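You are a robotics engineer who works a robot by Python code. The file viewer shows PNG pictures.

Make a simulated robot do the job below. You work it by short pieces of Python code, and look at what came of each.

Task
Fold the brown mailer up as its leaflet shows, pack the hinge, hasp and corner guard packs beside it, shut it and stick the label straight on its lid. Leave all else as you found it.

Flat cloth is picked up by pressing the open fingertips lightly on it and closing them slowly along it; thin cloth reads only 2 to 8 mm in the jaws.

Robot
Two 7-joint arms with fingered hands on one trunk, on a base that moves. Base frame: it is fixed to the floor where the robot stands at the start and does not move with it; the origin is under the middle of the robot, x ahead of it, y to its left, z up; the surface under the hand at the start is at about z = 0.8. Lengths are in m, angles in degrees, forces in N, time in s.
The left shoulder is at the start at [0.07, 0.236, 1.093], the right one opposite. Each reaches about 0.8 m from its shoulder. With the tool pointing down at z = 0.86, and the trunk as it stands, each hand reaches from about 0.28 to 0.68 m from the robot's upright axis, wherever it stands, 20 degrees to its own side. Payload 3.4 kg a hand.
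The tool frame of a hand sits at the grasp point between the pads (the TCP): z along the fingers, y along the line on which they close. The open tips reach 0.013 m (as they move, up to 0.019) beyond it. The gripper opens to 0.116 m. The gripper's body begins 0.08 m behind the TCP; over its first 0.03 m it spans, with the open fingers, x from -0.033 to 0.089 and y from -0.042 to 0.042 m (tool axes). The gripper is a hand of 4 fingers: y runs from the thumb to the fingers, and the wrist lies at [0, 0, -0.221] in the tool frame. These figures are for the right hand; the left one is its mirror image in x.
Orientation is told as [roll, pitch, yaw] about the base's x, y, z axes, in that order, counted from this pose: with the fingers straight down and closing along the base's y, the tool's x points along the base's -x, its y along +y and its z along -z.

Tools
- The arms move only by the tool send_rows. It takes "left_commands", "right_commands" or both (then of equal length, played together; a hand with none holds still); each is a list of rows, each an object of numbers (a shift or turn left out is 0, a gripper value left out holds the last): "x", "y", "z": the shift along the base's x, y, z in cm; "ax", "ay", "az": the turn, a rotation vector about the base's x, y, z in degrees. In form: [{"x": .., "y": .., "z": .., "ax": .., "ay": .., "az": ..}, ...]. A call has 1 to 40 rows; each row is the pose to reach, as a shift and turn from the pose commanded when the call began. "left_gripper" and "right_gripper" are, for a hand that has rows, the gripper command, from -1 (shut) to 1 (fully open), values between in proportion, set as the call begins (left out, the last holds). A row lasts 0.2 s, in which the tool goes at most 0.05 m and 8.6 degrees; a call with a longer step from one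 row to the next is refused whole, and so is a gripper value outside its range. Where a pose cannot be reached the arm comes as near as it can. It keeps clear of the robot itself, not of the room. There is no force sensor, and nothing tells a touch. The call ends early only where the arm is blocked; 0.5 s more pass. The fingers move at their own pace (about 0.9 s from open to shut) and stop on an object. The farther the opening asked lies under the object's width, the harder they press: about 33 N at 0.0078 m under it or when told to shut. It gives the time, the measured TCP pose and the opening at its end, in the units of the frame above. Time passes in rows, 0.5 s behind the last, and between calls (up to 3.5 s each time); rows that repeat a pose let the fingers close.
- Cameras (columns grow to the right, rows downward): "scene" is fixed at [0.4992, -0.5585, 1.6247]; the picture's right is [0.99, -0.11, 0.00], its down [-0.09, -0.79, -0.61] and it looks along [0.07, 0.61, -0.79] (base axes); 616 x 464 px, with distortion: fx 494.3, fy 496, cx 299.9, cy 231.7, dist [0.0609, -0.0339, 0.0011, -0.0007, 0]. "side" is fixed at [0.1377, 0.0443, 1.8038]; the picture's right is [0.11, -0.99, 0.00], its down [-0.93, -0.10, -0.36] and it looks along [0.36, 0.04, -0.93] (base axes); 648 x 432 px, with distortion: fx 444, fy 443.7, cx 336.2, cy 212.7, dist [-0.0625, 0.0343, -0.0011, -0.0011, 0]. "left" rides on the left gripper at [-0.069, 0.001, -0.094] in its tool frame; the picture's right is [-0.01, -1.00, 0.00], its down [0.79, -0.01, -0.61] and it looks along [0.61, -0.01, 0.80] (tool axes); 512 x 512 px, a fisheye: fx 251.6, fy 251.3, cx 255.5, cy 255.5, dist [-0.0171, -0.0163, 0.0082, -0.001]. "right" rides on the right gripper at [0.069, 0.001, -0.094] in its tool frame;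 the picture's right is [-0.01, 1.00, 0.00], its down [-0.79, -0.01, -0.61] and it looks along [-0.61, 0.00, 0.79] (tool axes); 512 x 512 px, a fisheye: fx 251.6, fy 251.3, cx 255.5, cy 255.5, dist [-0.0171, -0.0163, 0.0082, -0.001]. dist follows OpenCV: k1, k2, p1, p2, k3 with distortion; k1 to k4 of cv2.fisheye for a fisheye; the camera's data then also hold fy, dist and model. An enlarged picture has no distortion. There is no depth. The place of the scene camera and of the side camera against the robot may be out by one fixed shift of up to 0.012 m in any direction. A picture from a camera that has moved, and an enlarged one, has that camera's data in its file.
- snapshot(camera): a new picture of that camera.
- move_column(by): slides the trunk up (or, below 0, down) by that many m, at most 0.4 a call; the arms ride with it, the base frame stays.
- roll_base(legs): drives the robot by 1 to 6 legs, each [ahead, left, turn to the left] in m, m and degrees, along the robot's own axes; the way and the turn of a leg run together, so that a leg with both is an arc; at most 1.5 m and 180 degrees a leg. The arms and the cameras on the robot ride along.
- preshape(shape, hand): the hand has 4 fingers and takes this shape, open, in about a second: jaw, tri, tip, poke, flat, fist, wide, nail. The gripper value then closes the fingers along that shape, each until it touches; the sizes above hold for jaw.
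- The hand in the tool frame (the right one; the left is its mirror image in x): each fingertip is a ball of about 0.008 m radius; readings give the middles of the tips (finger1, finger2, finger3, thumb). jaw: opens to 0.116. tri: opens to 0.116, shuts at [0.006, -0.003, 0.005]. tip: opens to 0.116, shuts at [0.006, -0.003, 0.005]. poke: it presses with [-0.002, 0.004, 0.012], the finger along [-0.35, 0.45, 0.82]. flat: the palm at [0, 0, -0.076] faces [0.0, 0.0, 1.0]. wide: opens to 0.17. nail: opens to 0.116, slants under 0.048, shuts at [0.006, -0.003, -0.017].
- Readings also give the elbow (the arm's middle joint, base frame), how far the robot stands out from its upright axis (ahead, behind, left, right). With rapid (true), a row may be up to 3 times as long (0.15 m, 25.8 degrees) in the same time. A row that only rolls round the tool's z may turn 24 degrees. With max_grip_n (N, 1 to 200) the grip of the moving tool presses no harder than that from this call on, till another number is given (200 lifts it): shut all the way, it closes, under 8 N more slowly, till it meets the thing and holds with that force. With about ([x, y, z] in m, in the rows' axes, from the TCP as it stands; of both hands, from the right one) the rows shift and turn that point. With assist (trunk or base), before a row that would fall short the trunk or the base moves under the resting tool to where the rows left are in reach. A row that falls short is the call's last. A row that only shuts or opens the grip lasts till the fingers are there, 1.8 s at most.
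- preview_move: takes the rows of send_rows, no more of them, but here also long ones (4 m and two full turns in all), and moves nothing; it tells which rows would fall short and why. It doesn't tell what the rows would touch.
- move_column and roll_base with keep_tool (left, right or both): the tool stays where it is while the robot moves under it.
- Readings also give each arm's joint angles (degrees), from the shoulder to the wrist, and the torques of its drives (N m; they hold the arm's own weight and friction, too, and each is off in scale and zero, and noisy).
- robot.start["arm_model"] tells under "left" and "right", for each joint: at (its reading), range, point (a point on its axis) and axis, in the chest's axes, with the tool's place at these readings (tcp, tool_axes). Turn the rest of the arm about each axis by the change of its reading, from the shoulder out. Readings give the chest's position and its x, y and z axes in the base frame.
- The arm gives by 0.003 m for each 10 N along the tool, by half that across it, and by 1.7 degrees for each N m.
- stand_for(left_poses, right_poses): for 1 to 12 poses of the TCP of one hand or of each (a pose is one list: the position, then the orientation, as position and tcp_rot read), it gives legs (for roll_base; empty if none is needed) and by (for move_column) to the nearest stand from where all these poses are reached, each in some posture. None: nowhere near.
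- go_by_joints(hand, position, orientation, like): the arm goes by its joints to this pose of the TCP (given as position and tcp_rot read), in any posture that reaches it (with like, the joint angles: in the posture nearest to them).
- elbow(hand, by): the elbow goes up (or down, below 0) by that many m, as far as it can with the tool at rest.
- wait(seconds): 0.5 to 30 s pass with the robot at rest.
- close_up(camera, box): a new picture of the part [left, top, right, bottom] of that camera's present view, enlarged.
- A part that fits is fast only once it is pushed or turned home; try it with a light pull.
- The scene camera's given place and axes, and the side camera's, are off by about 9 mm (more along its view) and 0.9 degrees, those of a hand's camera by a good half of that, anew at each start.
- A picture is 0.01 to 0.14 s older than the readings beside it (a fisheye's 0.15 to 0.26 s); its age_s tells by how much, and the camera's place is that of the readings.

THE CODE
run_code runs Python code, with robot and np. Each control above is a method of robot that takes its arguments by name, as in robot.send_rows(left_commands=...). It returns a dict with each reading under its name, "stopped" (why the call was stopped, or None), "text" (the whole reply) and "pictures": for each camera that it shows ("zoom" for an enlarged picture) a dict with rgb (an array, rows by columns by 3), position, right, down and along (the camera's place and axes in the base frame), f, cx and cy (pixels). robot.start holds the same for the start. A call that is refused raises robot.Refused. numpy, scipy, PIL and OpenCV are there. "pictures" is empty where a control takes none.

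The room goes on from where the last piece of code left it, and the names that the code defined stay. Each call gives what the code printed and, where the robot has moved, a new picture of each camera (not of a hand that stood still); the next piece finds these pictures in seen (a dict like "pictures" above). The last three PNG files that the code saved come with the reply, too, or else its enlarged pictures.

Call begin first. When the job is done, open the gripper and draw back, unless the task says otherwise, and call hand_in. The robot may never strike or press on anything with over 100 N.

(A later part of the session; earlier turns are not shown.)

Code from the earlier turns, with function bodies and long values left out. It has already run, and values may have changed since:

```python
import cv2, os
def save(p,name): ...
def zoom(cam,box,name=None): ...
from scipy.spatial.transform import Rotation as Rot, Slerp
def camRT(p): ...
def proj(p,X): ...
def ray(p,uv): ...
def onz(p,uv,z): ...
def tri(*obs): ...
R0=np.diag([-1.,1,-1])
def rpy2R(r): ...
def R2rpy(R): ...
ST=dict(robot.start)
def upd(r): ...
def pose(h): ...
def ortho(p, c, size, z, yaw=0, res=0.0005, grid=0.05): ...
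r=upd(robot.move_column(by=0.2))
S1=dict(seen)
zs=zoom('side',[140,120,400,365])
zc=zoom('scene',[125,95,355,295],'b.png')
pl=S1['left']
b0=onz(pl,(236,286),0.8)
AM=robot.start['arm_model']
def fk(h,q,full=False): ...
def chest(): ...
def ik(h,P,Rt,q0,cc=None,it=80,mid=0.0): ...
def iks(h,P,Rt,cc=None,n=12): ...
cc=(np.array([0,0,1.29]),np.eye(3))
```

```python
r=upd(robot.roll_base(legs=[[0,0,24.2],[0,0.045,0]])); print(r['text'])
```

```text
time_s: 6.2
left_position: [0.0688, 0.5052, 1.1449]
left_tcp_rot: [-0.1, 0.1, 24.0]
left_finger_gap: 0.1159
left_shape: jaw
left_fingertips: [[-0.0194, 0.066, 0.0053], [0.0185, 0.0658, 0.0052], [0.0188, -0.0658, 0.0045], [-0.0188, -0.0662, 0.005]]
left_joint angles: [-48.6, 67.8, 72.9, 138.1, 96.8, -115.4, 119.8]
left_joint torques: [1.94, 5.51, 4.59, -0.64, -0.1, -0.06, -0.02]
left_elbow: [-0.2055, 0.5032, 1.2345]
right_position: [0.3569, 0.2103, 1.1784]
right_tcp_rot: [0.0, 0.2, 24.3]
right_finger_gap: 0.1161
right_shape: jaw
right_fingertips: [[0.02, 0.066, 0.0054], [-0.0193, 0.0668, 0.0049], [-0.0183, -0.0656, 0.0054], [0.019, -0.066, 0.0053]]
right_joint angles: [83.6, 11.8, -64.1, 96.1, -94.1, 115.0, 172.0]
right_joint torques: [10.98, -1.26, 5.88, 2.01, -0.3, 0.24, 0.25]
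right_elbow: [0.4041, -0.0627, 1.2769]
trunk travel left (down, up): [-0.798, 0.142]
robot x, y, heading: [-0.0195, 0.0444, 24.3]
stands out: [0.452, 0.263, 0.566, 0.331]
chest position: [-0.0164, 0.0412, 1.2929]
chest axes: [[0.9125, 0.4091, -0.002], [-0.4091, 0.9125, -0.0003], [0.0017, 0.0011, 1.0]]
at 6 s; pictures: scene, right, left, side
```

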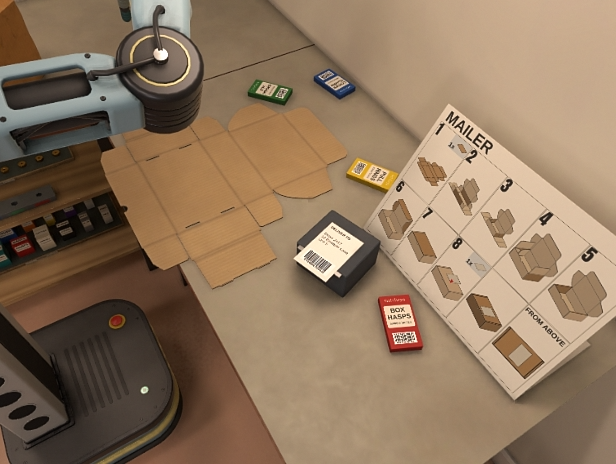

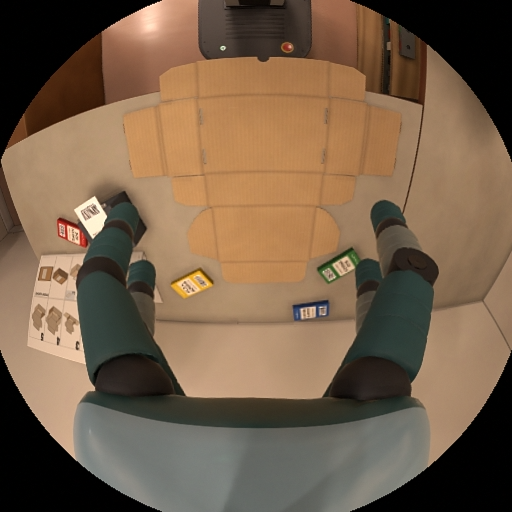

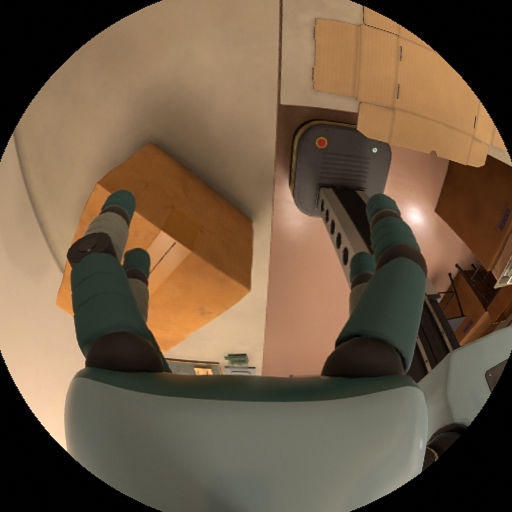

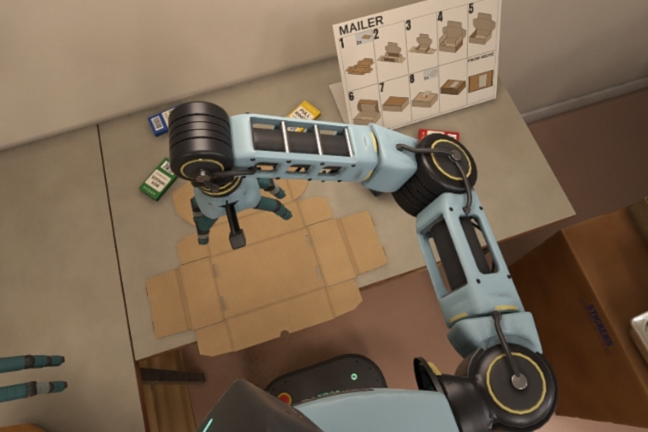

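```python
YAW=24.4; WO=np.array([0.3599,0.2305,0.8]); WR=Rot.from_euler('z',YAW,degrees=True).as_matrix()
def w2b(p): return WO+np.asarray(p,float)@WR.T/1000
def b2w(p): return (np.asarray(p,float)-WO)@WR*1000
def Rx(a): return Rot.from_euler('x',a,degrees=True).as_matrix()
def Ry(a): return Rot.from_euler('y',a,degrees=True).as_matrix()
def Rz(a): return Rot.from_euler('z',a,degrees=True).as_matrix()
def O(yaw=0,tu=0,tv=0):
    # W-frame tool orientation: yaw, then fingers tilted toward +u by tu, toward +v by tv
    return Ry(-tu)@Rx(tv)@Rz(yaw)@R0
def wpose(h):
    P,R=pose(h); return b2w(P),WR.T@R
CMD={}
def sync(h=None):
    for k in ([h] if h else ['left','right']): CMD[k]=wpose(k)
sync()
def tipsW(h):
    P,R=wpose(h); return P+np.array(ST[h+'_fingertips'])@R.T*1000
def stat(hs=('left','right')):
    for h in ([hs] if isinstance(hs,str) else hs):
        P,R=wpose(h); dr=Rot.from_matrix(R@CMD[h][1].T).as_rotvec(degrees=True)
        print(h,'P',P.round(1),'dP',(P-CMD[h][0]).round(1),'dR',dr.round(1),'gap',ST[h+'_finger_gap'],'q',np.round(ST[h+'_joint angles']).astype(int),'elb',b2w(ST[h+'_elbow']).round())
def interp(a,b,n):
    rv=Rot.from_matrix(b[1]@a[1].T).as_rotvec()
    return [(a[0]+(np.asarray(b[0],float)-a[0])*k/n,Rot.from_rotvec(rv*k/n).as_matrix()@a[1]) for k in range(1,n+1)]
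def nsteps(a,b,v,w):
    return max(1,int(np.ceil(max(np.linalg.norm(np.asarray(b[0],float)-a[0])/v,Rot.from_matrix(b[1]@a[1].T).magnitude()*57.3/w)-1e-6)))
def mkrows(h,ps):
    P0,Rr=CMD[h]; rows=[]
    for P,R in ps:
        d=WR@(np.asarray(P,float)-P0)/10; rv=WR@Rot.from_matrix(R@Rr.T).as_rotvec(degrees=True)
        rows.append(dict(x=float(d[0]),y=float(d[1]),z=float(d[2]),ax=float(rv[0]),ay=float(rv[1]),az=float(rv[2])))
    return rows
def plan(L,R,v,w):
    ws={h:x for h,x in(('left',L),('right',R)) if x is not None}
    for h in ws:
        if isinstance(ws[h],tuple): ws[h]=[ws[h]]
    m=max(len(x) for x in ws.values()); out={h:[] for h in ws}; cur={h:CMD[h] for h in ws}
    for i in range(m):
        tg={}
        for h in ws:
            t=ws[h][min(i,len(ws[h])-1)]
            tg[h]=(cur[h][0] if t[0] is None else np.asarray(t[0],float),cur[h][1] if t[1] is None else t[1])
        n=max(nsteps(cur[h],tg[h],v,w) for h in ws)
        for h in ws: out[h]+=interp(cur[h],tg[h],n); cur[h]=tg[h]
    return out
LAST={}
def go(L=None,R=None,v=35,w=8,gl=None,gr=None,hold=0,quiet=False,chunk=40,**kw):
    if gl is not None and L is None: L=(None,None)
    if gr is not None and R is None: R=(None,None)
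    out=plan(L,R,v,w)
    for h in out: out[h]+=[out[h][-1]]*hold
    n=len(next(iter(out.values()))); i=0
    while i<n:
        k=min(chunk,n-i)
        while k>1 and max(Rot.from_matrix(p[1]@CMD[h][1].T).magnitude() for h in out for p in out[h][i:i+k])>2.9: k-=1
        a={h+'_commands':mkrows(h,out[h][i:i+k]) for h in out}
        if gl is not None: a['left_gripper']=gl
        if gr is not None: a['right_gripper']=gr
        r=upd(robot.send_rows(**a,**kw)); LAST['r']=r
        if r.get('stopped') or 'short' in r['text']:
            print(r['text'][:900]); 
            for h in out: sync(h)
            raise RuntimeError('stopped')
        for h in out: CMD[h]=out[h][i+k-1]
        i+=k
    if not quiet: stat(list(out))
    return r
def prev(L=None,R=None,v=45,w=8):
    out=plan(L,R,v,w); n=len(next(iter(out.values()))); idx=sorted(set(np.linspace(0,n-1,min(n,40)).round().astype(int)))
    r=robot.preview_move(**{h+'_commands':mkrows(h,[out[h][i] for i in idx]) for h in out})
    print('PREVIEW(%d):'%len(idx),'\n'.join(l for l in r['text'].split('\n') if 'fingertips at the last' not in l))
def gj(h,P,R,like=None):
    a=dict(hand=h,position=[float(x) for x in w2b(P)],orientation=[float(x) for x in R2rpy(WR@R)])
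    if like is not None: a['like']=[float(x) for x in like]
    r=upd(robot.go_by_joints(**a)); CMD[h]=(np.asarray(P,float),R)
    if np.linalg.norm(wpose(h)[0]-CMD[h][0])>4: print(r['text'][:600]); sync(h)
    stat(h); return r
def sols(h,P,R,n=12):
    for m,q,e in iks(h,w2b(P),WR@R,n=n): print('   ',h,m,q,'elbow',b2w(e).round())
def gv(gap): return float(np.clip(gap/58.0-1,-1,1))
stat(); print(b2w(ST['chest position']))
for yaw in (0,90,180):
    print(yaw); sols('left',[0,80,20],O(yaw,0,-15))
print('right'); 
for yaw in (0,90,180):
    print(yaw); sols('right',[0,-80,20],O(yaw,0,15))
```

```text
left P [-151.6  370.4  344.9] dP [0. 0. 0.] dR [0. 0. 0.] gap 0.1159 q [ -49   68   73  138   97 -115  120] elb [-402.  482.  434.]
right P [-11.1 -17.2 378.4] dP [0. 0. 0.] dR [0. 0. 0.] gap 0.1161 q [ 84  12 -64  96 -94 115 172] elb [ -81. -285.  477.]
[-420.8909  -16.9412  492.9   ]
0
    left 45 [  42.   37.  -74.   91. -119.   64.  -39.] elbow [-188.  359.  320.]
    left 29 [ 47.  38. -82.  91.  65. -61. 143.] elbow [-175.  364.  340.]
    left 26 [ 11.  13. -26.  91.  30. -89. 117.] elbow [-274.  267.  230.]
90
    left 47 [  54.   38.  -91.   91.   69.  -56. -125.] elbow [-166.  360.  360.]
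    left 45 [  41.   37.  -73.   91. -119.   65.   50.] elbow [-188.  359.  320.]
180
    left 48 [ 37.  36. -69.  91.  59. -67. -41.] elbow [-201.  354.  310.]
    left 36 [  32.   33.  -60.   91. -126.   71.  136.] elbow [-215.  349.  290.]
    left 33 [ 18.  24. -40.  91.  42. -82. -53.] elbow [-254.  312.  260.]
right
0
    right 46 [ 38.  29. -69.  88.  56. -69. -38.] elbow [-188. -366.  300.]
    right 33 [ 21.  19. -44.  88.  39. -82. -51.] elbow [-243. -318.  250.]
    right 32 [  35.   28.  -64.   88. -127.   71.  140.] elbow [-197. -361.  290.]
90
    right 50 [  54.   32.  -91.   88.   67.  -58. -122.] elbow [-156. -369.  350.]
    right 45 [  46.   31.  -80.   88. -119.   64.   55.] elbow [-169. -374.  320.]
180
    right 46 [  46.   31.  -80.   88. -118.   63.  -35.] elbow [-169. -374.  320.]
    right 27 [ 46.  31. -80.  88.  61. -64. 145.] elbow [-169. -374.  320.]
    right 27 [ 13.   9. -31.  88.  27. -88. 120.] elbow [-271. -284.  230.]
at 6 s; pictures: none, as the robot has not moved
```

```python
OBS=[]
def grab(h):
    p=robot.snapshot(camera=h)['pictures'][h]; P,R=pose(h); OBS.append((h,p,P,R)); return p
grab('right'); grab('left')
r=gj('right',[-40,-150,300],O(0,0,15),like=[60,35,-80,100,60,-85,-30])
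r=gj('left',[-40,170,300],O(180,0,-15),like=[60,35,-80,100,60,-85,-30])
```

```text
right P [ -38.7 -149.8  300.8] dP [1.3 0.2 0.8] dR [-0.1 -0.   0.1] gap 0.1162 q [ 60  52 -53 125  88 -96 -23] elb [-186. -458.  414.]
left P [-39.7 170.  299.5] dP [ 0.3 -0.  -0.5] dR [-0.3  0.3  0. ] gap 0.1159 q [ 56  64 -48 127  93 -94 -32] elb [-226.  456.  431.]
at 15 s; pictures: scene, right, left, side
```

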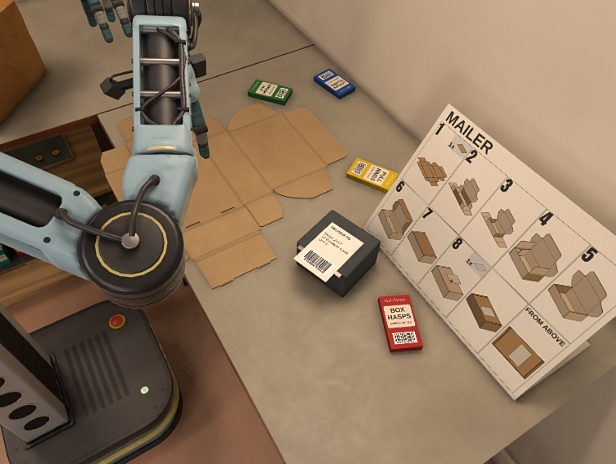

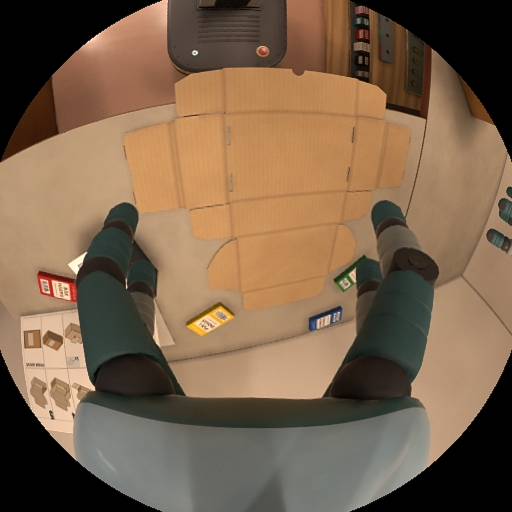

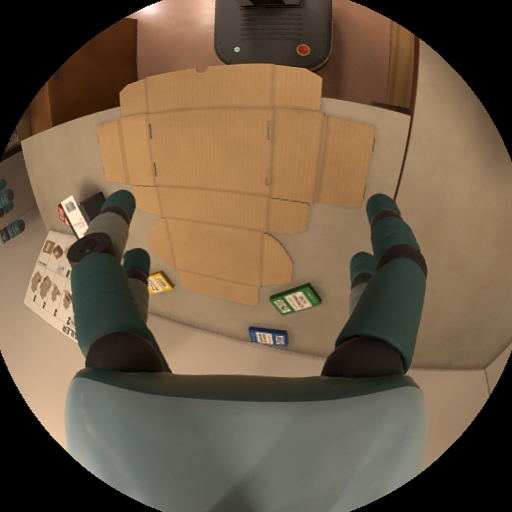

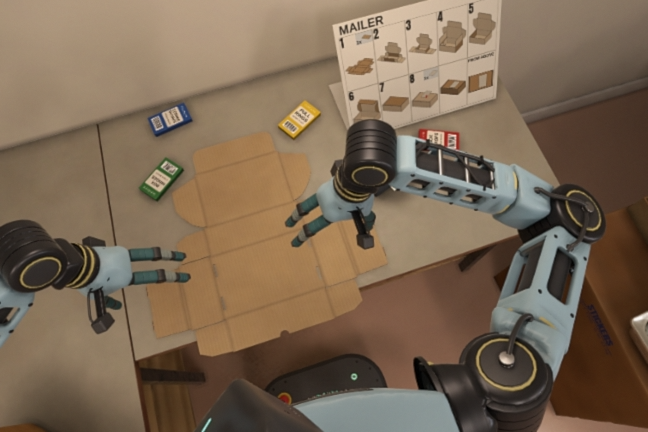

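```python
grab('right'); grab('left')
go(L=([-40,260,260],O(180,0,-15)))
for P,R in [([0,-30,150],O(0,-15,0)),([0,-30,150],O(90,0,-10)),([40,-30,150],O(-80,0,20)),([-30,-60,110],O(30,10,15))]:
    go(R=(P,R),hold=2); grab('right')
go(R=([-40,-220,260],O(0,0,15)))
for P,R in [([0,30,150],O(180,-15,0)),([0,30,150],O(90,0,10)),([40,30,150],O(260,0,-20)),([-30,60,110],O(150,10,-15))]:
    go(L=(P,R),hold=2); grab('left')
save(np.vstack([np.hstack([o[1]['rgb'] for o in OBS[4:8]]),np.hstack([o[1]['rgb'] for o in OBS[8:12]])]),'a.png')
```

```text
left P [-35.8 257.9 259.9] dP [ 4.2 -2.1 -0.1] dR [-0.3  0.2  0. ] gap 0.1159 q [ 46  81 -47 123  96 -83 -51] elb [-290.  485.  461.]
right P [ -0.8 -27.9 147.8] dP [-0.8  2.1 -2.2] dR [ 0.1  0.1 -0. ] gap 0.1162 q [ 61  12 -74  79  74 -99 -27] elb [-111. -285.  366.]
right P [ -0.2 -29.3 149.3] dP [-0.2  0.7 -0.7] dR [-0.1 -0.   0.1] gap 0.1162 q [  70   12  -89   88   68  -96 -103] elb [ -91. -284.  399.]
right P [ 39.3 -28.8 148.5] dP [-0.7  1.2 -1.5] dR [0.1 0.  0.2] gap 0.1162 q [ 49  25 -62  93  64 -82  46] elb [-150. -343.  329.]
right P [-27.4 -59.9 109.4] dP [ 2.6  0.1 -0.6] dR [-0.3 -0.1  0.1] gap 0.1162 q [ 54  39 -85 115  51 -69 -44] elb [-163. -404.  358.]
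right P [ -40.9 -220.5  260. ] dP [-0.9 -0.5  0. ] dR [-0.1 -0.1 -0.1] gap 0.1162 q [ 63  71 -64 127  92 -83 -37] elb [-249. -504.  451.]
left P [  2.3  32.9 149.7] dP [ 2.3  2.9 -0.3] dR [ 0.2 -0.1 -0.1] gap 0.1159 q [  58   19  -70   85   72 -101  -29] elb [-119.  285.  358.]
left P [  0.2  31.4 150.1] dP [0.2 1.4 0.1] dR [0.3 0.  0.2] gap 0.1159 q [  67   19  -86   94   66  -98 -104] elb [-102.  278.  395.]
left P [ 40.9  30.1 150.2] dP [0.9 0.1 0.2] dR [ 0.1 -0.  -0.2] gap 0.1159 q [ 45  30 -57  97  65 -83  43] elb [-164.  334.  328.]
left P [-31.1  60.5 109.9] dP [-1.1  0.5 -0.1] dR [-0.1  0.1 -0.1] gap 0.1159 q [ 49  46 -79 119  52 -69 -50] elb [-192.  395.  357.]
at 47 s; pictures: scene, right, left, side
```

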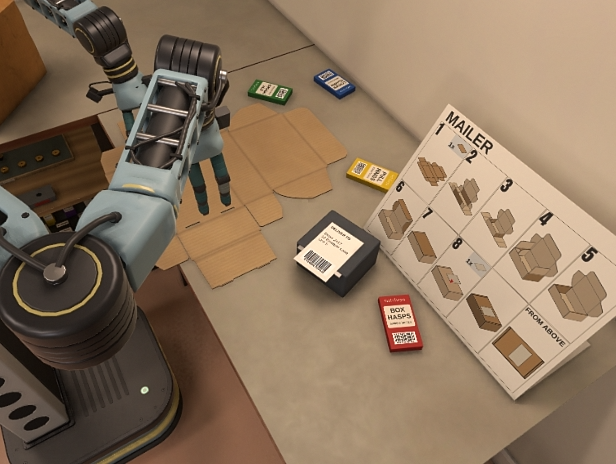

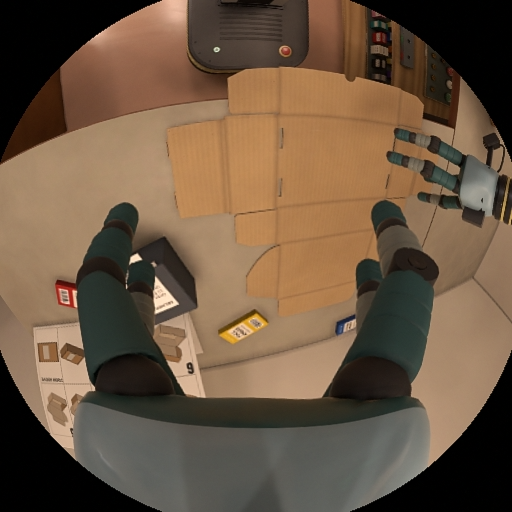

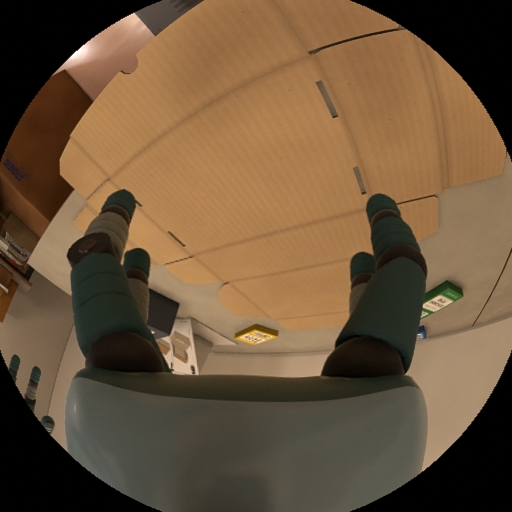

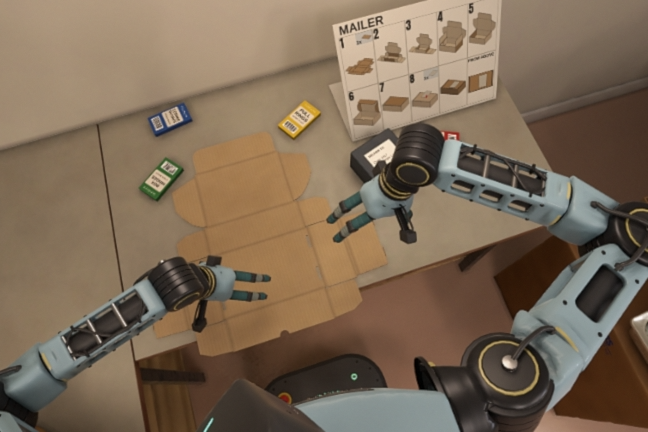

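```python
from scipy.optimize import least_squares
FE=[(363,684),(363,843),(816,683),(816,842),(590,1050),(371,461),(806,460),(357,609),(823,606),(357,919),(823,918),(45,905),(1134,900),(1134,622),(241,232),(936,228),(214,1027),(966,1025),(374,170),(806,170),(214,610),(966,605),(214,920),(966,917)]
ref=ortho(zs,(0.44,0.25),(0.6,0.62),0.8,yaw=24.5,res=0.0005,grid=0)
def px2b(x,y,z=0.8):
    ex=np.array([np.cos(np.radians(24.5)),np.sin(np.radians(24.5)),0]); ey=np.array([-ex[1],ex[0],0])
    return np.array([0.44,0.25,z])+(600-y)*0.0005*ex+(620-x)*0.0005*ey
def feat(im):
    f=im.astype(np.float32)+5; g=np.log(f.sum(2)); c=(f[...,0]-f[...,2])/f.sum(2)
    g=g-cv2.GaussianBlur(g,(0,0),12); c=c-cv2.GaussianBlur(c,(0,0),12)
    return cv2.GaussianBlur(g+2*c,(0,0),1.5)
rf=feat(ref)
views=[(h,p,P,R) for h,p,P,R in OBS]+[('side',zs,None,None),('scene',zc,None,None),('scene',seen['scene'],None,None)]
M=[]
for vi,(h,p,P,R) in enumerate(views):
    im=ortho(p,(0.44,0.25),(0.6,0.62),0.8,yaw=24.5,res=0.0005,grid=0); f=np.pad(feat(im),100); rp=np.pad(rf,100)
    res=[]
    for fi,(x,y) in enumerate(FE):
        t=rp[y+100-40:y+100+41,x+100-40:x+100+41]; s=f[y:y+201,x:x+201]
        c=cv2.matchTemplate(s,t,cv2.TM_CCOEFF_NORMED); _,mx,_,ml=cv2.minMaxLoc(c)
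        dx,dy=ml[0]-60,ml[1]-60
        if mx>0.72 and max(abs(dx),abs(dy))<58:
            uv=proj(p,px2b(x+dx,y+dy))[0]; M.append((vi,fi,uv)); res.append((dx,dy))
    print(vi,h,len(res),np.median(res,0)/2 if res else None)
def corrcam(h,p,x):
    R,t=camRT(p); R2=Rot.from_rotvec(x[3:6]).as_matrix()@R; t2=t+R.T@x[:3]
    q=dict(p); q['position']=t2; q['right'],q['down'],q['along']=R2; return q
names=['left','right','side','scene']
X0=np.array([px2b(x,y) for x,y in FE])
def resid(z):
    cs={n:z[6*i:6*i+6] for i,n in enumerate(names)}; zz=z[24]; X=np.c_[z[25:].reshape(-1,2),np.full(len(FE),zz)]
    pv=[proj(corrcam(h,p,cs[h]),X) for h,p,_,_ in views]
    r=[(pv[vi][fi]-uv)/views[vi][1]['f']*(300 if views[vi][0] in('left','right') else 700) for vi,fi,uv in M]
    pr=np.concatenate([np.r_[cs[n][:3]/0.006,cs[n][3:]/0.01] for n in names])*0.7
    return np.r_[np.ravel(r),pr,(X[:,:2]-X0[:,:2]).ravel()*2]
z0=np.r_[np.zeros(24),0.8,X0[:,:2].ravel()]
so=least_squares(resid,z0,loss='soft_l1',f_scale=0.7,x_scale=0.01)
z=so.x; CC={n:z[6*i:6*i+6] for i,n in enumerate(names)}
for n in names: print(n,(CC[n][:3]*1000).round(1),np.degrees(CC[n][3:]).round(2))
print('z',z[24]); rr=resid(z)[:2*len(M)].reshape(-1,2); 
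for vi in range(len(views)): print(vi,np.median([np.linalg.norm(rr[k]) for k,m in enumerate(M) if m[0]==vi]).round(2),end='; ')
XF=np.c_[z[25:].reshape(-1,2),np.full(len(FE),z[24])]
print(); print(b2w(XF).round(1))
```

```text
0 right 20 [1.5  3.25]
1 left 10 [-0.25  0.  ]
2 right 21 [0.5 2. ]
3 left 19 [ 4.  11.5]
4 right 15 [-1.5  2. ]
5 right 12 [-1.25  3.  ]
6 right 12 [2.25 1.  ]
7 right 13 [-0.5  2.5]
8 left 13 [1.5 9. ]
9 left 13 [-5.5  3. ]
10 left 12 [ 6.  -0.5]
11 left 10 [-0.5  14.25]
12 side 24 [0. 0.]
13 scene 12 [-16.5   18.25]
14 scene 9 [-16.5  18. ]
left [ 2.   2.  -1.1] [ 0.84 -0.45  0.78]
right [-1.1 -2.6 -0.4] [ 0.35 -0.02 -0.13]
side [ 2.4  4.4 -6.2] [-0.14 -0.   -0.21]
scene [8.9 1.7 5.7] [ 0.13 -0.76  0.11]
z 0.8002139798207585
0 0.77; 1 0.46; 2 0.46; 3 0.72; 4 1.86; 5 1.88; 6 2.67; 7 1.99; 8 1.6; 9 2.21; 10 2.81; 11 2.53; 12 0.3; 13 0.53; 14 0.34; 
[[  36.6  112.9    0.2]
 [ -43.2  113.3    0.2]
 [  37.  -114.6    0.2]
 [ -42.6 -114.5    0.2]
 [-147.3   -0.9    0.2]
 [ 149.7  109.1    0.2]
 [ 149.7 -109.9    0.2]
 [  74.6  116.4    0.2]
 [  75.8 -118.5    0.2]
 [ -81.4  116.5    0.2]
 [ -80.6 -118.     0.2]
 [ -75.6  273.1    0.2]
 [ -72.2 -273.6    0.2]
 [  69.  -266.9    0.2]
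 [ 265.9  173.     0.2]
 [ 266.7 -175.5    0.2]
 [-130.   187.     0.2]
 [-135.4 -190.7    0.2]
 [ 296.8  106.3    0.2]
 [ 295.4 -109.9    0.2]
 [  74.5  187.9    0.2]
 [  76.2 -190.     0.2]
 [ -82.1  188.     0.2]
 [ -80.5 -189.4    0.2]]
at 47 s; pictures: none, as the robot has not moved
```

```python
for vi,(h,p,P,R) in enumerate(views[:12]):
    ms=[(fi,uv) for v_,fi,uv in M if v_==vi]; pc=corrcam(h,p,CC[h])
    e=np.array([b2w(onz(pc,uv,z[24]))-b2w(XF[fi]) for fi,uv in ms])[:,:2]
    def rs(x): return (proj(corrcam(h,pc,x),XF[[m[0] for m in ms]])-np.array([m[1] for m in ms])).ravel()
    s=least_squares(rs,np.zeros(6),loss='soft_l1',f_scale=0.7,x_scale=0.01)
    Rc,tc=camRT(p)
    print(vi,h,'med err',np.median(e,0).round(1),'refit',np.median(np.abs(s.fun)).round(2),'dW',(WR.T@Rc.T@s.x[:3]*1000).round(1),np.degrees(s.x[3:]).round(2),'cam in tool',(R.T@(tc-P)*1000).round(1))
```

```text
0 right med err [-0.3 -1.2] refit 0.21 dW [0.3 4.2 0.2] [-0.    0.27  0.2 ] cam in tool [ 69.9   2.  -92.5]
1 left med err [-0.  -0.9] refit 0.17 dW [-0.8 -0.4  0.8] [-0.17  0.18  0.01] cam in tool [-70.5   1.5 -94.1]
2 right med err [0.1 0. ] refit 0.19 dW [ 0.8  0.5 -0.4] [-0.1   0.02  0.05] cam in tool [ 69.7   0.3 -94.4]
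3 left med err [-0.2 -0.6] refit 0.13 dW [ 1.   3.5 -1.5] [-0.05  0.42 -0.06] cam in tool [-70.5   1.2 -94.6]
4 right med err [-0.3  1.5] refit 0.23 dW [ 1.4 -0.6  1.4] [-0.24  0.12  0.17] cam in tool [ 69.7   4.5 -92.7]
5 right med err [-0.   0.9] refit 0.2 dW [-2.7 -0.9 -0.7] [ 0.03  0.66 -0.4 ] cam in tool [ 69.3   1.  -94.9]
6 right med err [ 0.6 -1.3] refit 0.34 dW [ 0.9 -1.1 -0.4] [-0.34 -0.37  0.89] cam in tool [ 68.5   1.5 -96.2]
7 right med err [-1.2 -0.9] refit 0.32 dW [-2.7  2.4  1.8] [ 0.04  0.75 -0.12] cam in tool [ 69.9   1.4 -95.3]
8 left med err [-0.8  1.4] refit 0.18 dW [2.5 0.4 0.3] [-0.35  0.31 -0.12] cam in tool [-70.5  -0.4 -93.9]
9 left med err [ 1.  -0.4] refit 0.31 dW [ 1.  -1.8  1.5] [-0.4  -0.    0.74] cam in tool [-68.    0.  -93.6]
10 left med err [1.1 1.1] refit 0.22 dW [-2.7 -0.1  0.3] [-0.16  0.71 -0.69] cam in tool [-68.1  -0.4 -94.4]
11 left med err [-0.7 -1.3] refit 0.33 dW [ 0.   1.5 -1.5] [ 0.14 -0.26  0.85] cam in tool [-68.9   0.2 -94.8]
at 47 s; pictures: none, as the robot has not moved
```

```python
WO=w2b([-2.9,-0.9,0]); WO[2]=0.8; YAW=24.6; WRold=WR.copy(); WR=Rz(YAW); sync()
def cam(name,p): return corrcam(name,p,CC[name])
def snap(name): return cam(name,robot.snapshot(camera=name)['pictures'][name])
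def zoomc(name,box,fn=None): 
    p=cam(name,zoom(name,[int(b) for b in box]))
    if fn: save(p,fn)
    return p
def wproj(p,X): return proj(p,w2b(np.atleast_2d(X)))
def zoomw(name,P,rad,fn=None):
    p=snap(name); uv=wproj(p,P)[0]; d=np.linalg.norm(w2b(P)-p['position'])*1000; s=p['f']*np.arctan(rad/d)
    H,W=p['rgb'].shape[:2]; a=W/H
    return zoomc(name,[max(0,uv[0]-s*a),max(0,uv[1]-s),min(W,uv[0]+s*a),min(H,uv[1]+s)],fn)
def wz(p,uv,z=0): return b2w(onz(p,uv,WO[2]+z/1000))
def wplane(p,uv,P0,n):
    o,d=ray(p,uv); o=b2w(o); d=WR.T@d; n=np.array(n,float); return o+d*((np.array(P0)-o)@n)/(d@n)
def wtri(*obs):
    X,e=tri(*obs); return b2w(X).round(1),[round(k*1000,1) for k in e]
def plane(p,c,er,eu,size,res=0.5,grid=20):
    W=int(size[0]/res);H=int(size[1]/res); er=np.array(er,float);eu=np.array(eu,float); c=np.array(c,float)
    jj,ii=np.meshgrid(np.arange(W),np.arange(H))
    X=c+((jj-W/2)*res)[...,None]*er+((H/2-ii)*res)[...,None]*eu
    uv=wproj(p,X.reshape(-1,3)).reshape(H,W,2).astype(np.float32)
    im=np.ascontiguousarray(cv2.remap(p['rgb'],uv[...,0],uv[...,1],cv2.INTER_CUBIC))
    if grid:
        sr=np.sign(er[np.argmax(np.abs(er))]); a0=c@er; b0=c@eu
        for k in range(-60,61):
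            j=int(round(W/2+(k*grid-a0)/res)); i=int(round(H/2-(k*grid-b0)/res))
            if 0<=i<H: im[i,::5]=(0,255,255); cv2.putText(im,'%g'%(k*grid),(2,i-2),0,0.35,(0,255,255),1)
            if 0<=j<W: im[::5,j]=(0,255,255); cv2.putText(im,'%g'%(k*grid*sr),(j+2,12),0,0.35,(0,255,255),1)
    return im
def top(p,c,size,res=0.5,grid=20): return plane(p,c,[0,-1,0],[1,0,0],size,res,grid)
# fold model: name:(parent,hinge point,outward dir,polygon)
PAN={'base':(None,None,None,[(-76,-117),(76,-117),(76,117),(-76,117)]),
'F':('base',(-76,0),(-1,0),[(-76,-116),(-151,-116),(-151,-11),(-140,0),(-151,11),(-151,116),(-76,116)]),
'B':('base',(76,0),(1,0),[(76,-116),(150,-116),(150,116),(76,116)]),
'lid':('B',(150,0),(1,0),[(150,-109),(297,-109),(297,109),(150,109)]),
'T':('lid',(297,0),(1,0),[(297,-104),(348,-104),(361,-99),(366,-86),(366,86),(361,99),(348,104),(297,104)])}
for s,n in((1,'l'),(-1,'r')):
    PAN['Fe'+n]=('F',(0,116.5*s),(0,s),[(-78.5,116.5*s),(-149,116.5*s),(-146,164*s),(-133,189*s),(-79,189*s)])
    PAN['Be'+n]=('B',(0,116.5*s),(0,s),[(78.5,116.5*s),(149,116.5*s),(146,164*s),(133,189*s),(79,189*s)])
    PAN['S'+n]=('base',(0,117*s),(0,s),[(-77,117*s),(77,117*s),(77,192.5*s),(-77,192.5*s)])
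    PAN['R'+n]=('S'+n,(0,192.5*s),(0,s),[(-74,192.5*s),(74,192.5*s),(74,200*s),(-74,200*s)])
    PAN['I'+n]=('R'+n,(0,200*s),(0,s),[(-74,200*s),(74,200*s),(71,273*s),(-71,273*s)])
    PAN['W'+n]=('lid',(0,109*s),(0,s),[(152,109*s),(154,121*s),(166,140*s),(190,160*s),(215,174*s),(268,174*s),(290,109*s)])
BX=dict(u=0,v=0,yaw=0)
def pT(n,A):
    par,hp,od,_=PAN[n]
    if par is None:
        R=Rz(A.get('yaw',0))@Ry(-A.get('pitch',0))@Rx(A.get('roll',0)); return R,np.array([A.get('u',0),A.get('v',0),A.get('z',0)],float)
    R,t=pT(par,A); ax=np.cross([od[0],od[1],0],[0,0,1.]); Ri=Rot.from_rotvec(ax*np.radians(A.get(n,0))).as_matrix(); h=np.array([hp[0],hp[1],0.])
    return R@Ri,t+R@(h-Ri@h)
def pp(n,uv,A,off=0):
    R,t=pT(n,A); uv=np.atleast_2d(np.array(uv,float)); X=np.c_[uv,np.full(len(uv),off)]@R.T+t
    return X if len(X)>1 else X[0]
def overlay(p,A,sc=1,only=None):
    im=cv2.resize(p['rgb'],None,fx=sc,fy=sc,interpolation=cv2.INTER_CUBIC) if sc!=1 else p['rgb'].copy()
    im=np.ascontiguousarray(im)
    for n in (only or PAN):
        X=pp(n,PAN[n][3],A); X=np.vstack([X,X[:1]]); X=np.vstack([np.linspace(a,b,max(2,int(np.linalg.norm(a-b)/4))) for a,b in zip(X[:-1],X[1:])])
        X=X[(w2b(X)-p['position'])@np.array(p['along'])>0.01]
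        for x,y in (wproj(p,X)+0.5)*sc-0.5:
            if 0<=x<im.shape[1]-1 and 0<=y<im.shape[0]-1: im[int(round(y)),int(round(x))]=(0,255,255)
    return im
def fitA(A,keys,obs):
    def f(x):
        B=dict(A); B.update(zip(keys,x))
        return np.concatenate([(wproj(p,pp(n,q,B))[0]-uv)*np.linalg.norm(w2b(pp(n,q,B))-p['position'])*1000/p['f'] for p,uv,n,q in obs])
    s=least_squares(f,[A.get(k,0) for k in keys]); B=dict(A); B.update({k:round(float(x),1) for k,x in zip(keys,s.x)})
    print({k:B[k] for k in keys},'res mm',s.fun.round(1)); return B
A={}
go(L=([0,60,200],O(90)),R=([0,-200,200],O(0,0,25)),hold=2)
ims=[]
def prof():
    p=zoomw('right',wpose('left')[0]+[0,0,50],130); print(ST['left_shape'],ST['left_finger_gap'],(np.array(ST['left_fingertips'])*1000).round(1).tolist())
    ims.append(plane(p,wpose('left')[0]+[0,-19,50],[1,0,0],[0,0,1],(200,180),0.5))
prof()
go(gl=gv(40),hold=4,quiet=True); prof()
go(gl=-1,hold=4,quiet=True); prof()
upd(robot.preshape(shape='poke',hand='left')); prof()
upd(robot.preshape(shape='nail',hand='left')); go(gl=gv(30),hold=4,quiet=True); prof()
go(gl=-1,hold=4,quiet=True); prof()
save(np.vstack([np.hstack(ims[:3]),np.hstack(ims[3:])]),'a.png')
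```

```text
left P [  1.9  58.1 199.5] dP [ 1.9 -1.9 -0.5] dR [ 0.  -0.2  0.1] gap 0.1159 q [  71   33  -82  107   74  -92 -106] elb [-114.  342.  416.]
right P [   4.8 -198.2  198.8] dP [ 4.8  1.8 -1.2] dR [0.1 0.  0.2] gap 0.1162 q [ 56  65 -68 113  92 -70 -49] elb [-231. -489.  422.]
jaw 0.1159 [[-19.4, 66.0, 5.3], [18.5, 65.8, 5.2], [18.8, -65.8, 4.5], [-18.8, -66.2, 5.0]]
jaw 0.0391 [[-19.4, 28.4, 5.9], [19.4, 28.1, 5.0], [19.4, -27.7, 4.6], [-19.3, -27.5, 4.5]]
jaw 0.0 [[-18.5, 5.7, 4.8], [18.8, 2.6, 4.4], [18.7, -6.5, 4.3], [-19.4, -3.1, 3.0]]
poke 0.0 [[-19.2, 12.9, -16.7], [18.9, 12.6, -18.7], [18.8, -12.3, -16.7], [-2.8, 4.4, 4.9]]
nail 0.0304 [[-18.4, 23.9, -18.1], [18.9, 23.0, -16.6], [19.6, -22.8, -18.6], [-19.3, -22.6, -16.8]]
nail 0.0 [[-18.9, 5.3, -18.9], [19.1, 4.1, -17.6], [19.1, -4.3, -19.0], [-20.1, -3.8, -18.9]]
at 62 s; pictures: scene, right, left, side, a.png
```

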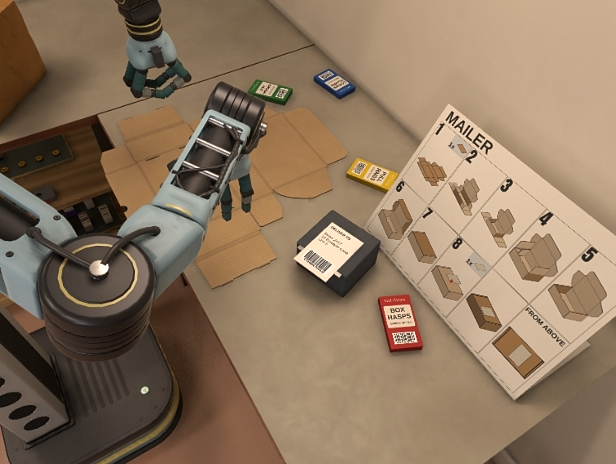

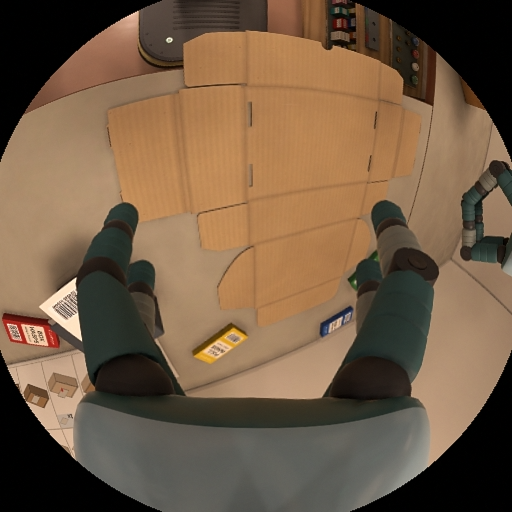

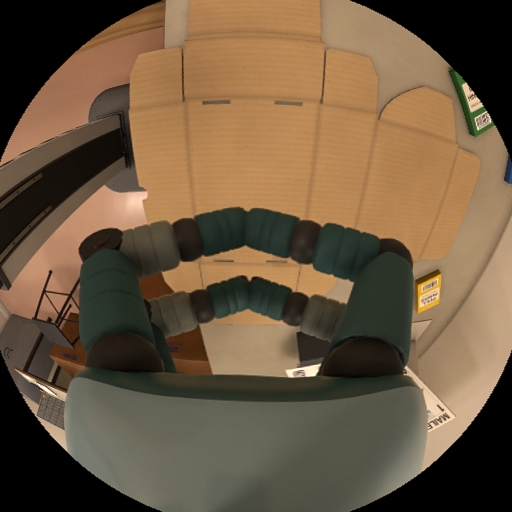

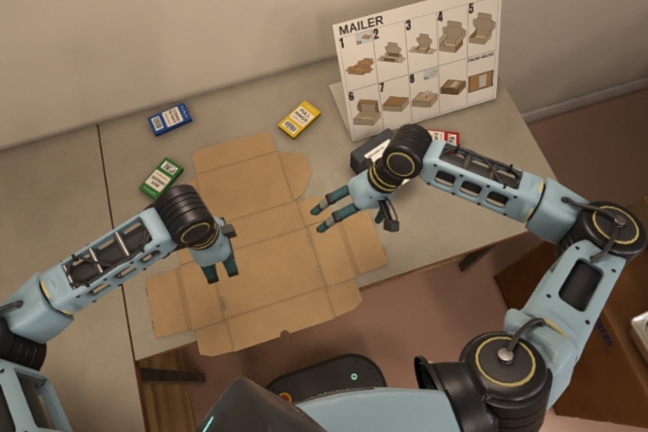

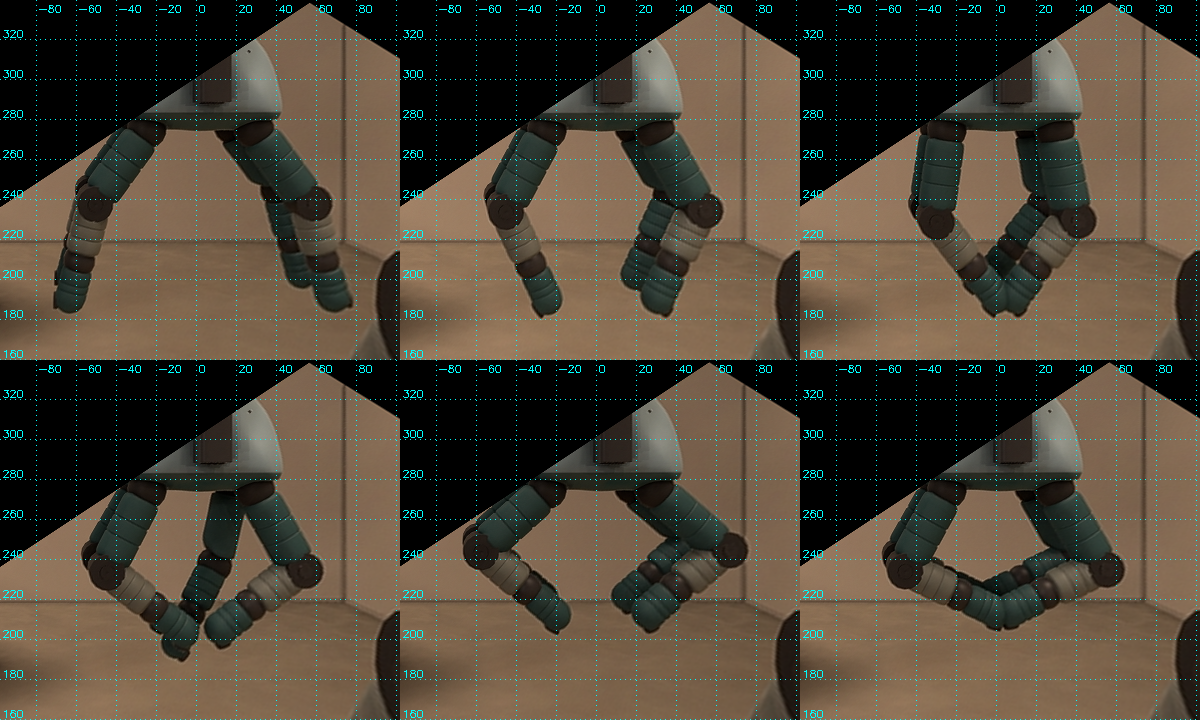

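```python
def force(h,t0):
    q=ST[h+'_joint angles']; p,R,pts,axs=fk(h,q,True); c,C=chest()
    J=np.cross(axs,p-pts); dt=np.array(ST[h+'_joint torques'])-t0
    return -(WR.T@C@np.linalg.lstsq(J,dt,rcond=None)[0])
def tq(h): return np.array(ST[h+'_joint torques'])
upd(robot.preshape(shape='jaw',hand='left')); stat()
go(L=([25,55,60],O(180)),R=([-60,-230,200],O(0,0,15)),gl=gv(70),hold=2)
go(L=([25,55,21],None),v=10,hold=2); t0=tq('left')
for zc_ in range(19,9,-1):
    go(L=([25,55,zc_],None),quiet=True)
    print(zc_,wpose('left')[0].round(1),force('left',t0).round(1),tipsW('left')[:,2].round(1),ST['left_finger_gap'])
    if force('left',t0)[2]>8: break
```

```text
left P [  2.   58.2 199.4] dP [ 2.  -1.8 -0.6] dR [ 0.  -0.1  0.1] gap 0.1129 q [  71   33  -82  107   74  -92 -106] elb [-114.  342.  416.]
right P [   4.8 -197.9  198.9] dP [ 4.8  2.1 -1.1] dR [0.1 0.  0.3] gap 0.1162 q [ 56  65 -68 113  92 -70 -49] elb [-233. -489.  424.]
left P [25.9 54.3 61.2] dP [ 0.9 -0.7  1.2] dR [0.2 0.3 0.2] gap 0.0685 q [ 54  25 -80  87  57 -82 -27] elb [-134.  308.  338.]
right P [ -57.4 -228.2  200.6] dP [2.6 1.8 0.6] dR [ 0.1  0.2 -0.1] gap 0.1162 q [ 56  74 -69 128  85 -74 -39] elb [-268. -509.  445.]
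left P [24.1 55.4 20. ] dP [-0.9  0.4 -1. ] dR [0.3 0.3 0.1] gap 0.0685 q [ 51  23 -82  81  55 -77 -30] elb [-142.  302.  325.]
19 [25.9 56.2 19.6] [-0.4  0.5  0.4] [15.4 15.3 14.6 15.1] 0.0685
18 [25.7 56.4 18. ] [-0.3  0.6  0.5] [13.8 13.7 13.  13.5] 0.0685
17 [25.1 53.5 15.8] [ 0.2  0.5 -0.3] [11.6 11.5 10.8 11.3] 0.0685
16 [25.5 54.2 16.7] [ 0.8 -0.8 -1.2] [12.5 12.4 11.7 12.2] 0.0685
15 [24.1 54.8 16.5] [-1.7  0.6  3.1] [12.3 12.2 11.5 12. ] 0.0686
14 [26.5 55.3 15. ] [-0.7 -0.4  2.1] [10.9 10.   9.9 10.4] 0.0686
13 [26.5 55.2 15.2] [-0.7 -0.2  4.4] [11.2 10.1 10.  10.5] 0.069
12 [26.6 55.3 15.1] [-2.3 -0.2  7.9] [11.1 10.7  9.9 10.3] 0.0689
11 [26.6 55.6 15. ] [-3.2  0.6 11.2] [10.9 10.5  9.9 11.4] 0.0687
at 72 s; pictures: scene, right, left, side
```

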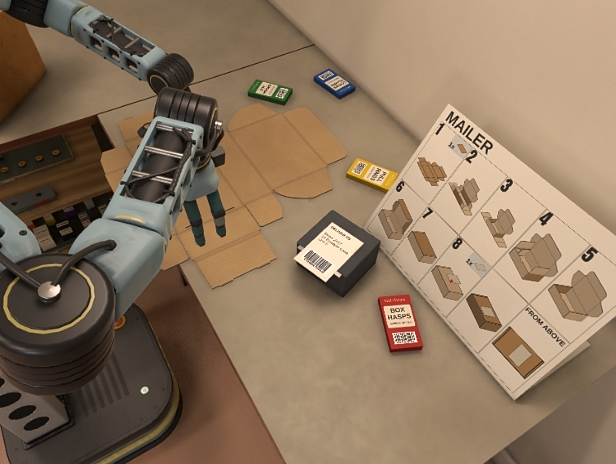

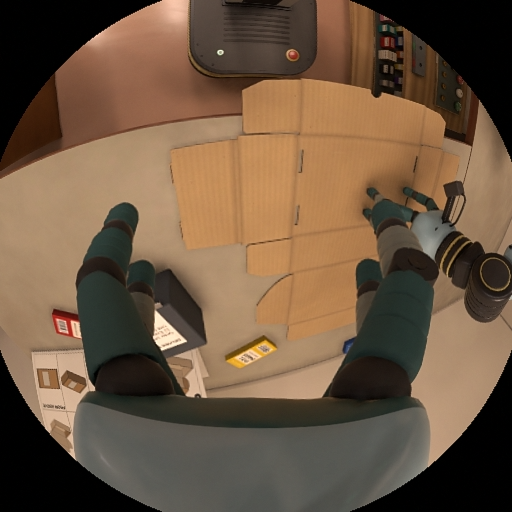

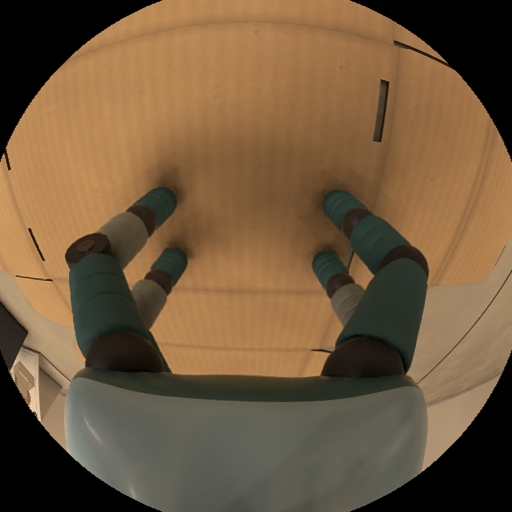

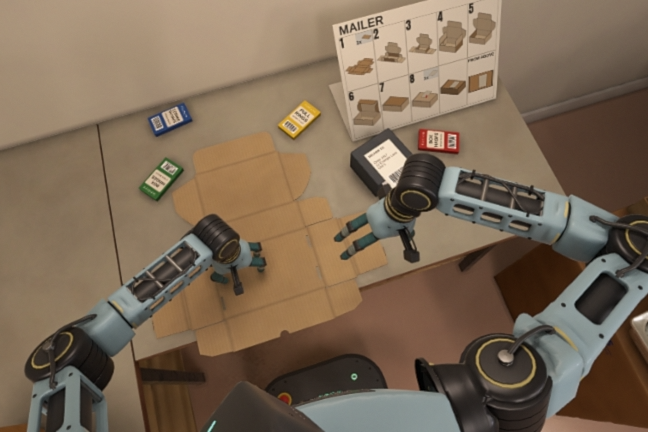

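```python
def at(tip,R,loc): return (np.asarray(tip,float)-R@np.array(loc,float),R)
def frontpose(th,v=-65,r=55,gap=50):
    tip=pp('F',(-76-r,v),{'F':th},off=-10.5)
    R=O(90,float(np.interp(th,[0,70,140],[50,0,0])),15)
    return at(tip,R,(0,gap/2+8,5))
R_=O(90,50,15); pre=at([-195,-65,-22],R_,(0,33,5)); print(pre[0])
sols('right',*pre); print(); sols('right',*frontpose(90))
path=[(pre[0]+[0,-30,120],R_),pre,at([-131,-65,-22],R_,(0,33,5))]+[frontpose(t) for t in range(0,131,10)]
prev(R=path)
```

```text
[-177.4877  -66.2941    6.3839]
    right 32 [-22.  35. -64. 112. 120.  49.  92.] elbow [-427. -386.  260.]
    right 32 [-18.  36. -68. 112. -59. -51. -86.] elbow [-418. -390.  260.]
    right 4 [ -62.  -17.  -14.  112. -134.   10.  -66.] elbow [-569. -167.  340.]
    right 2 [159. 145. 115. 112. -60. -49. -87.] elbow [-427. -386.  260.]

    right 38 [  46.   37.  -82.  106. -123.   69.   68.] elbow [-180. -400.  330.]
    right 38 [  54.   37.  -90.  106.   61.  -64. -109.] elbow [-167. -395.  350.]
PREVIEW(33): right hand would fall short: row 5, 6, 7, 8, 9, 10, 11, 12, 13, 14, 15, 16, 17 (row 5: joint 4 at its end (1 is at the shoulder); short by 0.014 m and 8.0 degrees; another posture of the arm reaches the last pose; with assist the robot looks for a place from which the rows are in reach)
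at 72 s; pictures: scene, side
```

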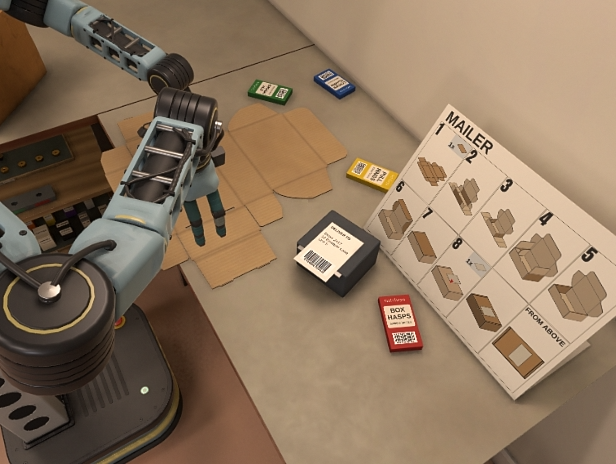

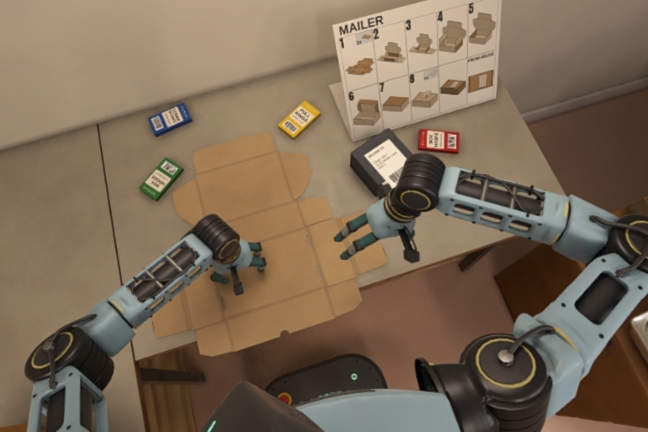

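```python
def frontpose(th,v=-65,r=57,gap=50):
    tip=pp('F',(-76-r,v),{'F':th},off=-10.5)
    R=O(90,float(np.interp(th,[0,65,140],[45,0,0])),15)
    return at(tip,R,(0,gap/2+8,5))
R_=O(90,45,15); pre=at([-180,-65,-24],R_,(0,33,5))
app=[([-120,-120,90],O(90,0,15)),at([-185,-65,15],O(90,25,15),(0,33,5)),pre]
path=app+[at([-133,-65,-24],R_,(0,33,5))]+[frontpose(t) for t in range(0,131,10)]
prev(R=path)
```

```text
PREVIEW(35): every row is in reach
at 72 s; pictures: scene, side
```

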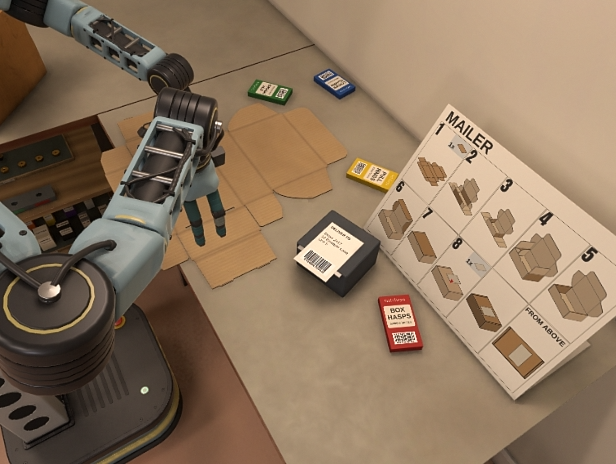

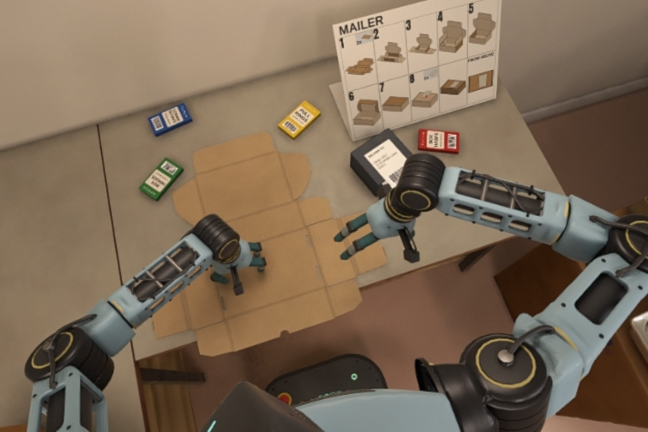

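```python
go(R=app,gr=gv(50),hold=2); print(tipsW('right').round(1))
go(R=at([-136,-65,-24],R_,(0,33,5)),v=10,hold=1); print(tipsW('right').round(1)); stat('left')
```

```text
right P [-160.5  -63.6    2.8] dP [-0.4  2.7  0.1] dR [-0.3  0.2  0.3] gap 0.0497 q [  23   38 -107  115  -37  -70  -70] elb [-268. -400.  272.]
[[-177.   -80.4  -27.2]
 [-183.7  -44.9  -20.5]
 [-137.5  -44.5   26.3]
 [-129.3  -80.4   18.5]]
right P [-114.4  -63.5    2.7] dP [ 1.7  2.8 -0. ] dR [-0.3  0.2  0.3] gap 0.0497 q [  28   38 -105  112  -31  -66  -72] elb [-252. -397.  281.]
[[-130.9  -80.4  -27.3]
 [-137.6  -44.9  -20.6]
 [ -91.4  -44.5   26.2]
 [ -83.2  -80.4   18.4]]
left P [27.6 55.7 15.2] dP [2.6 0.7 4.2] dR [-0.   0.1  0.2] gap 0.0637 q [ 50  22 -82  79  55 -76 -30] elb [-142.  295.  325.]
at 78 s; pictures: scene, right, left, side
```

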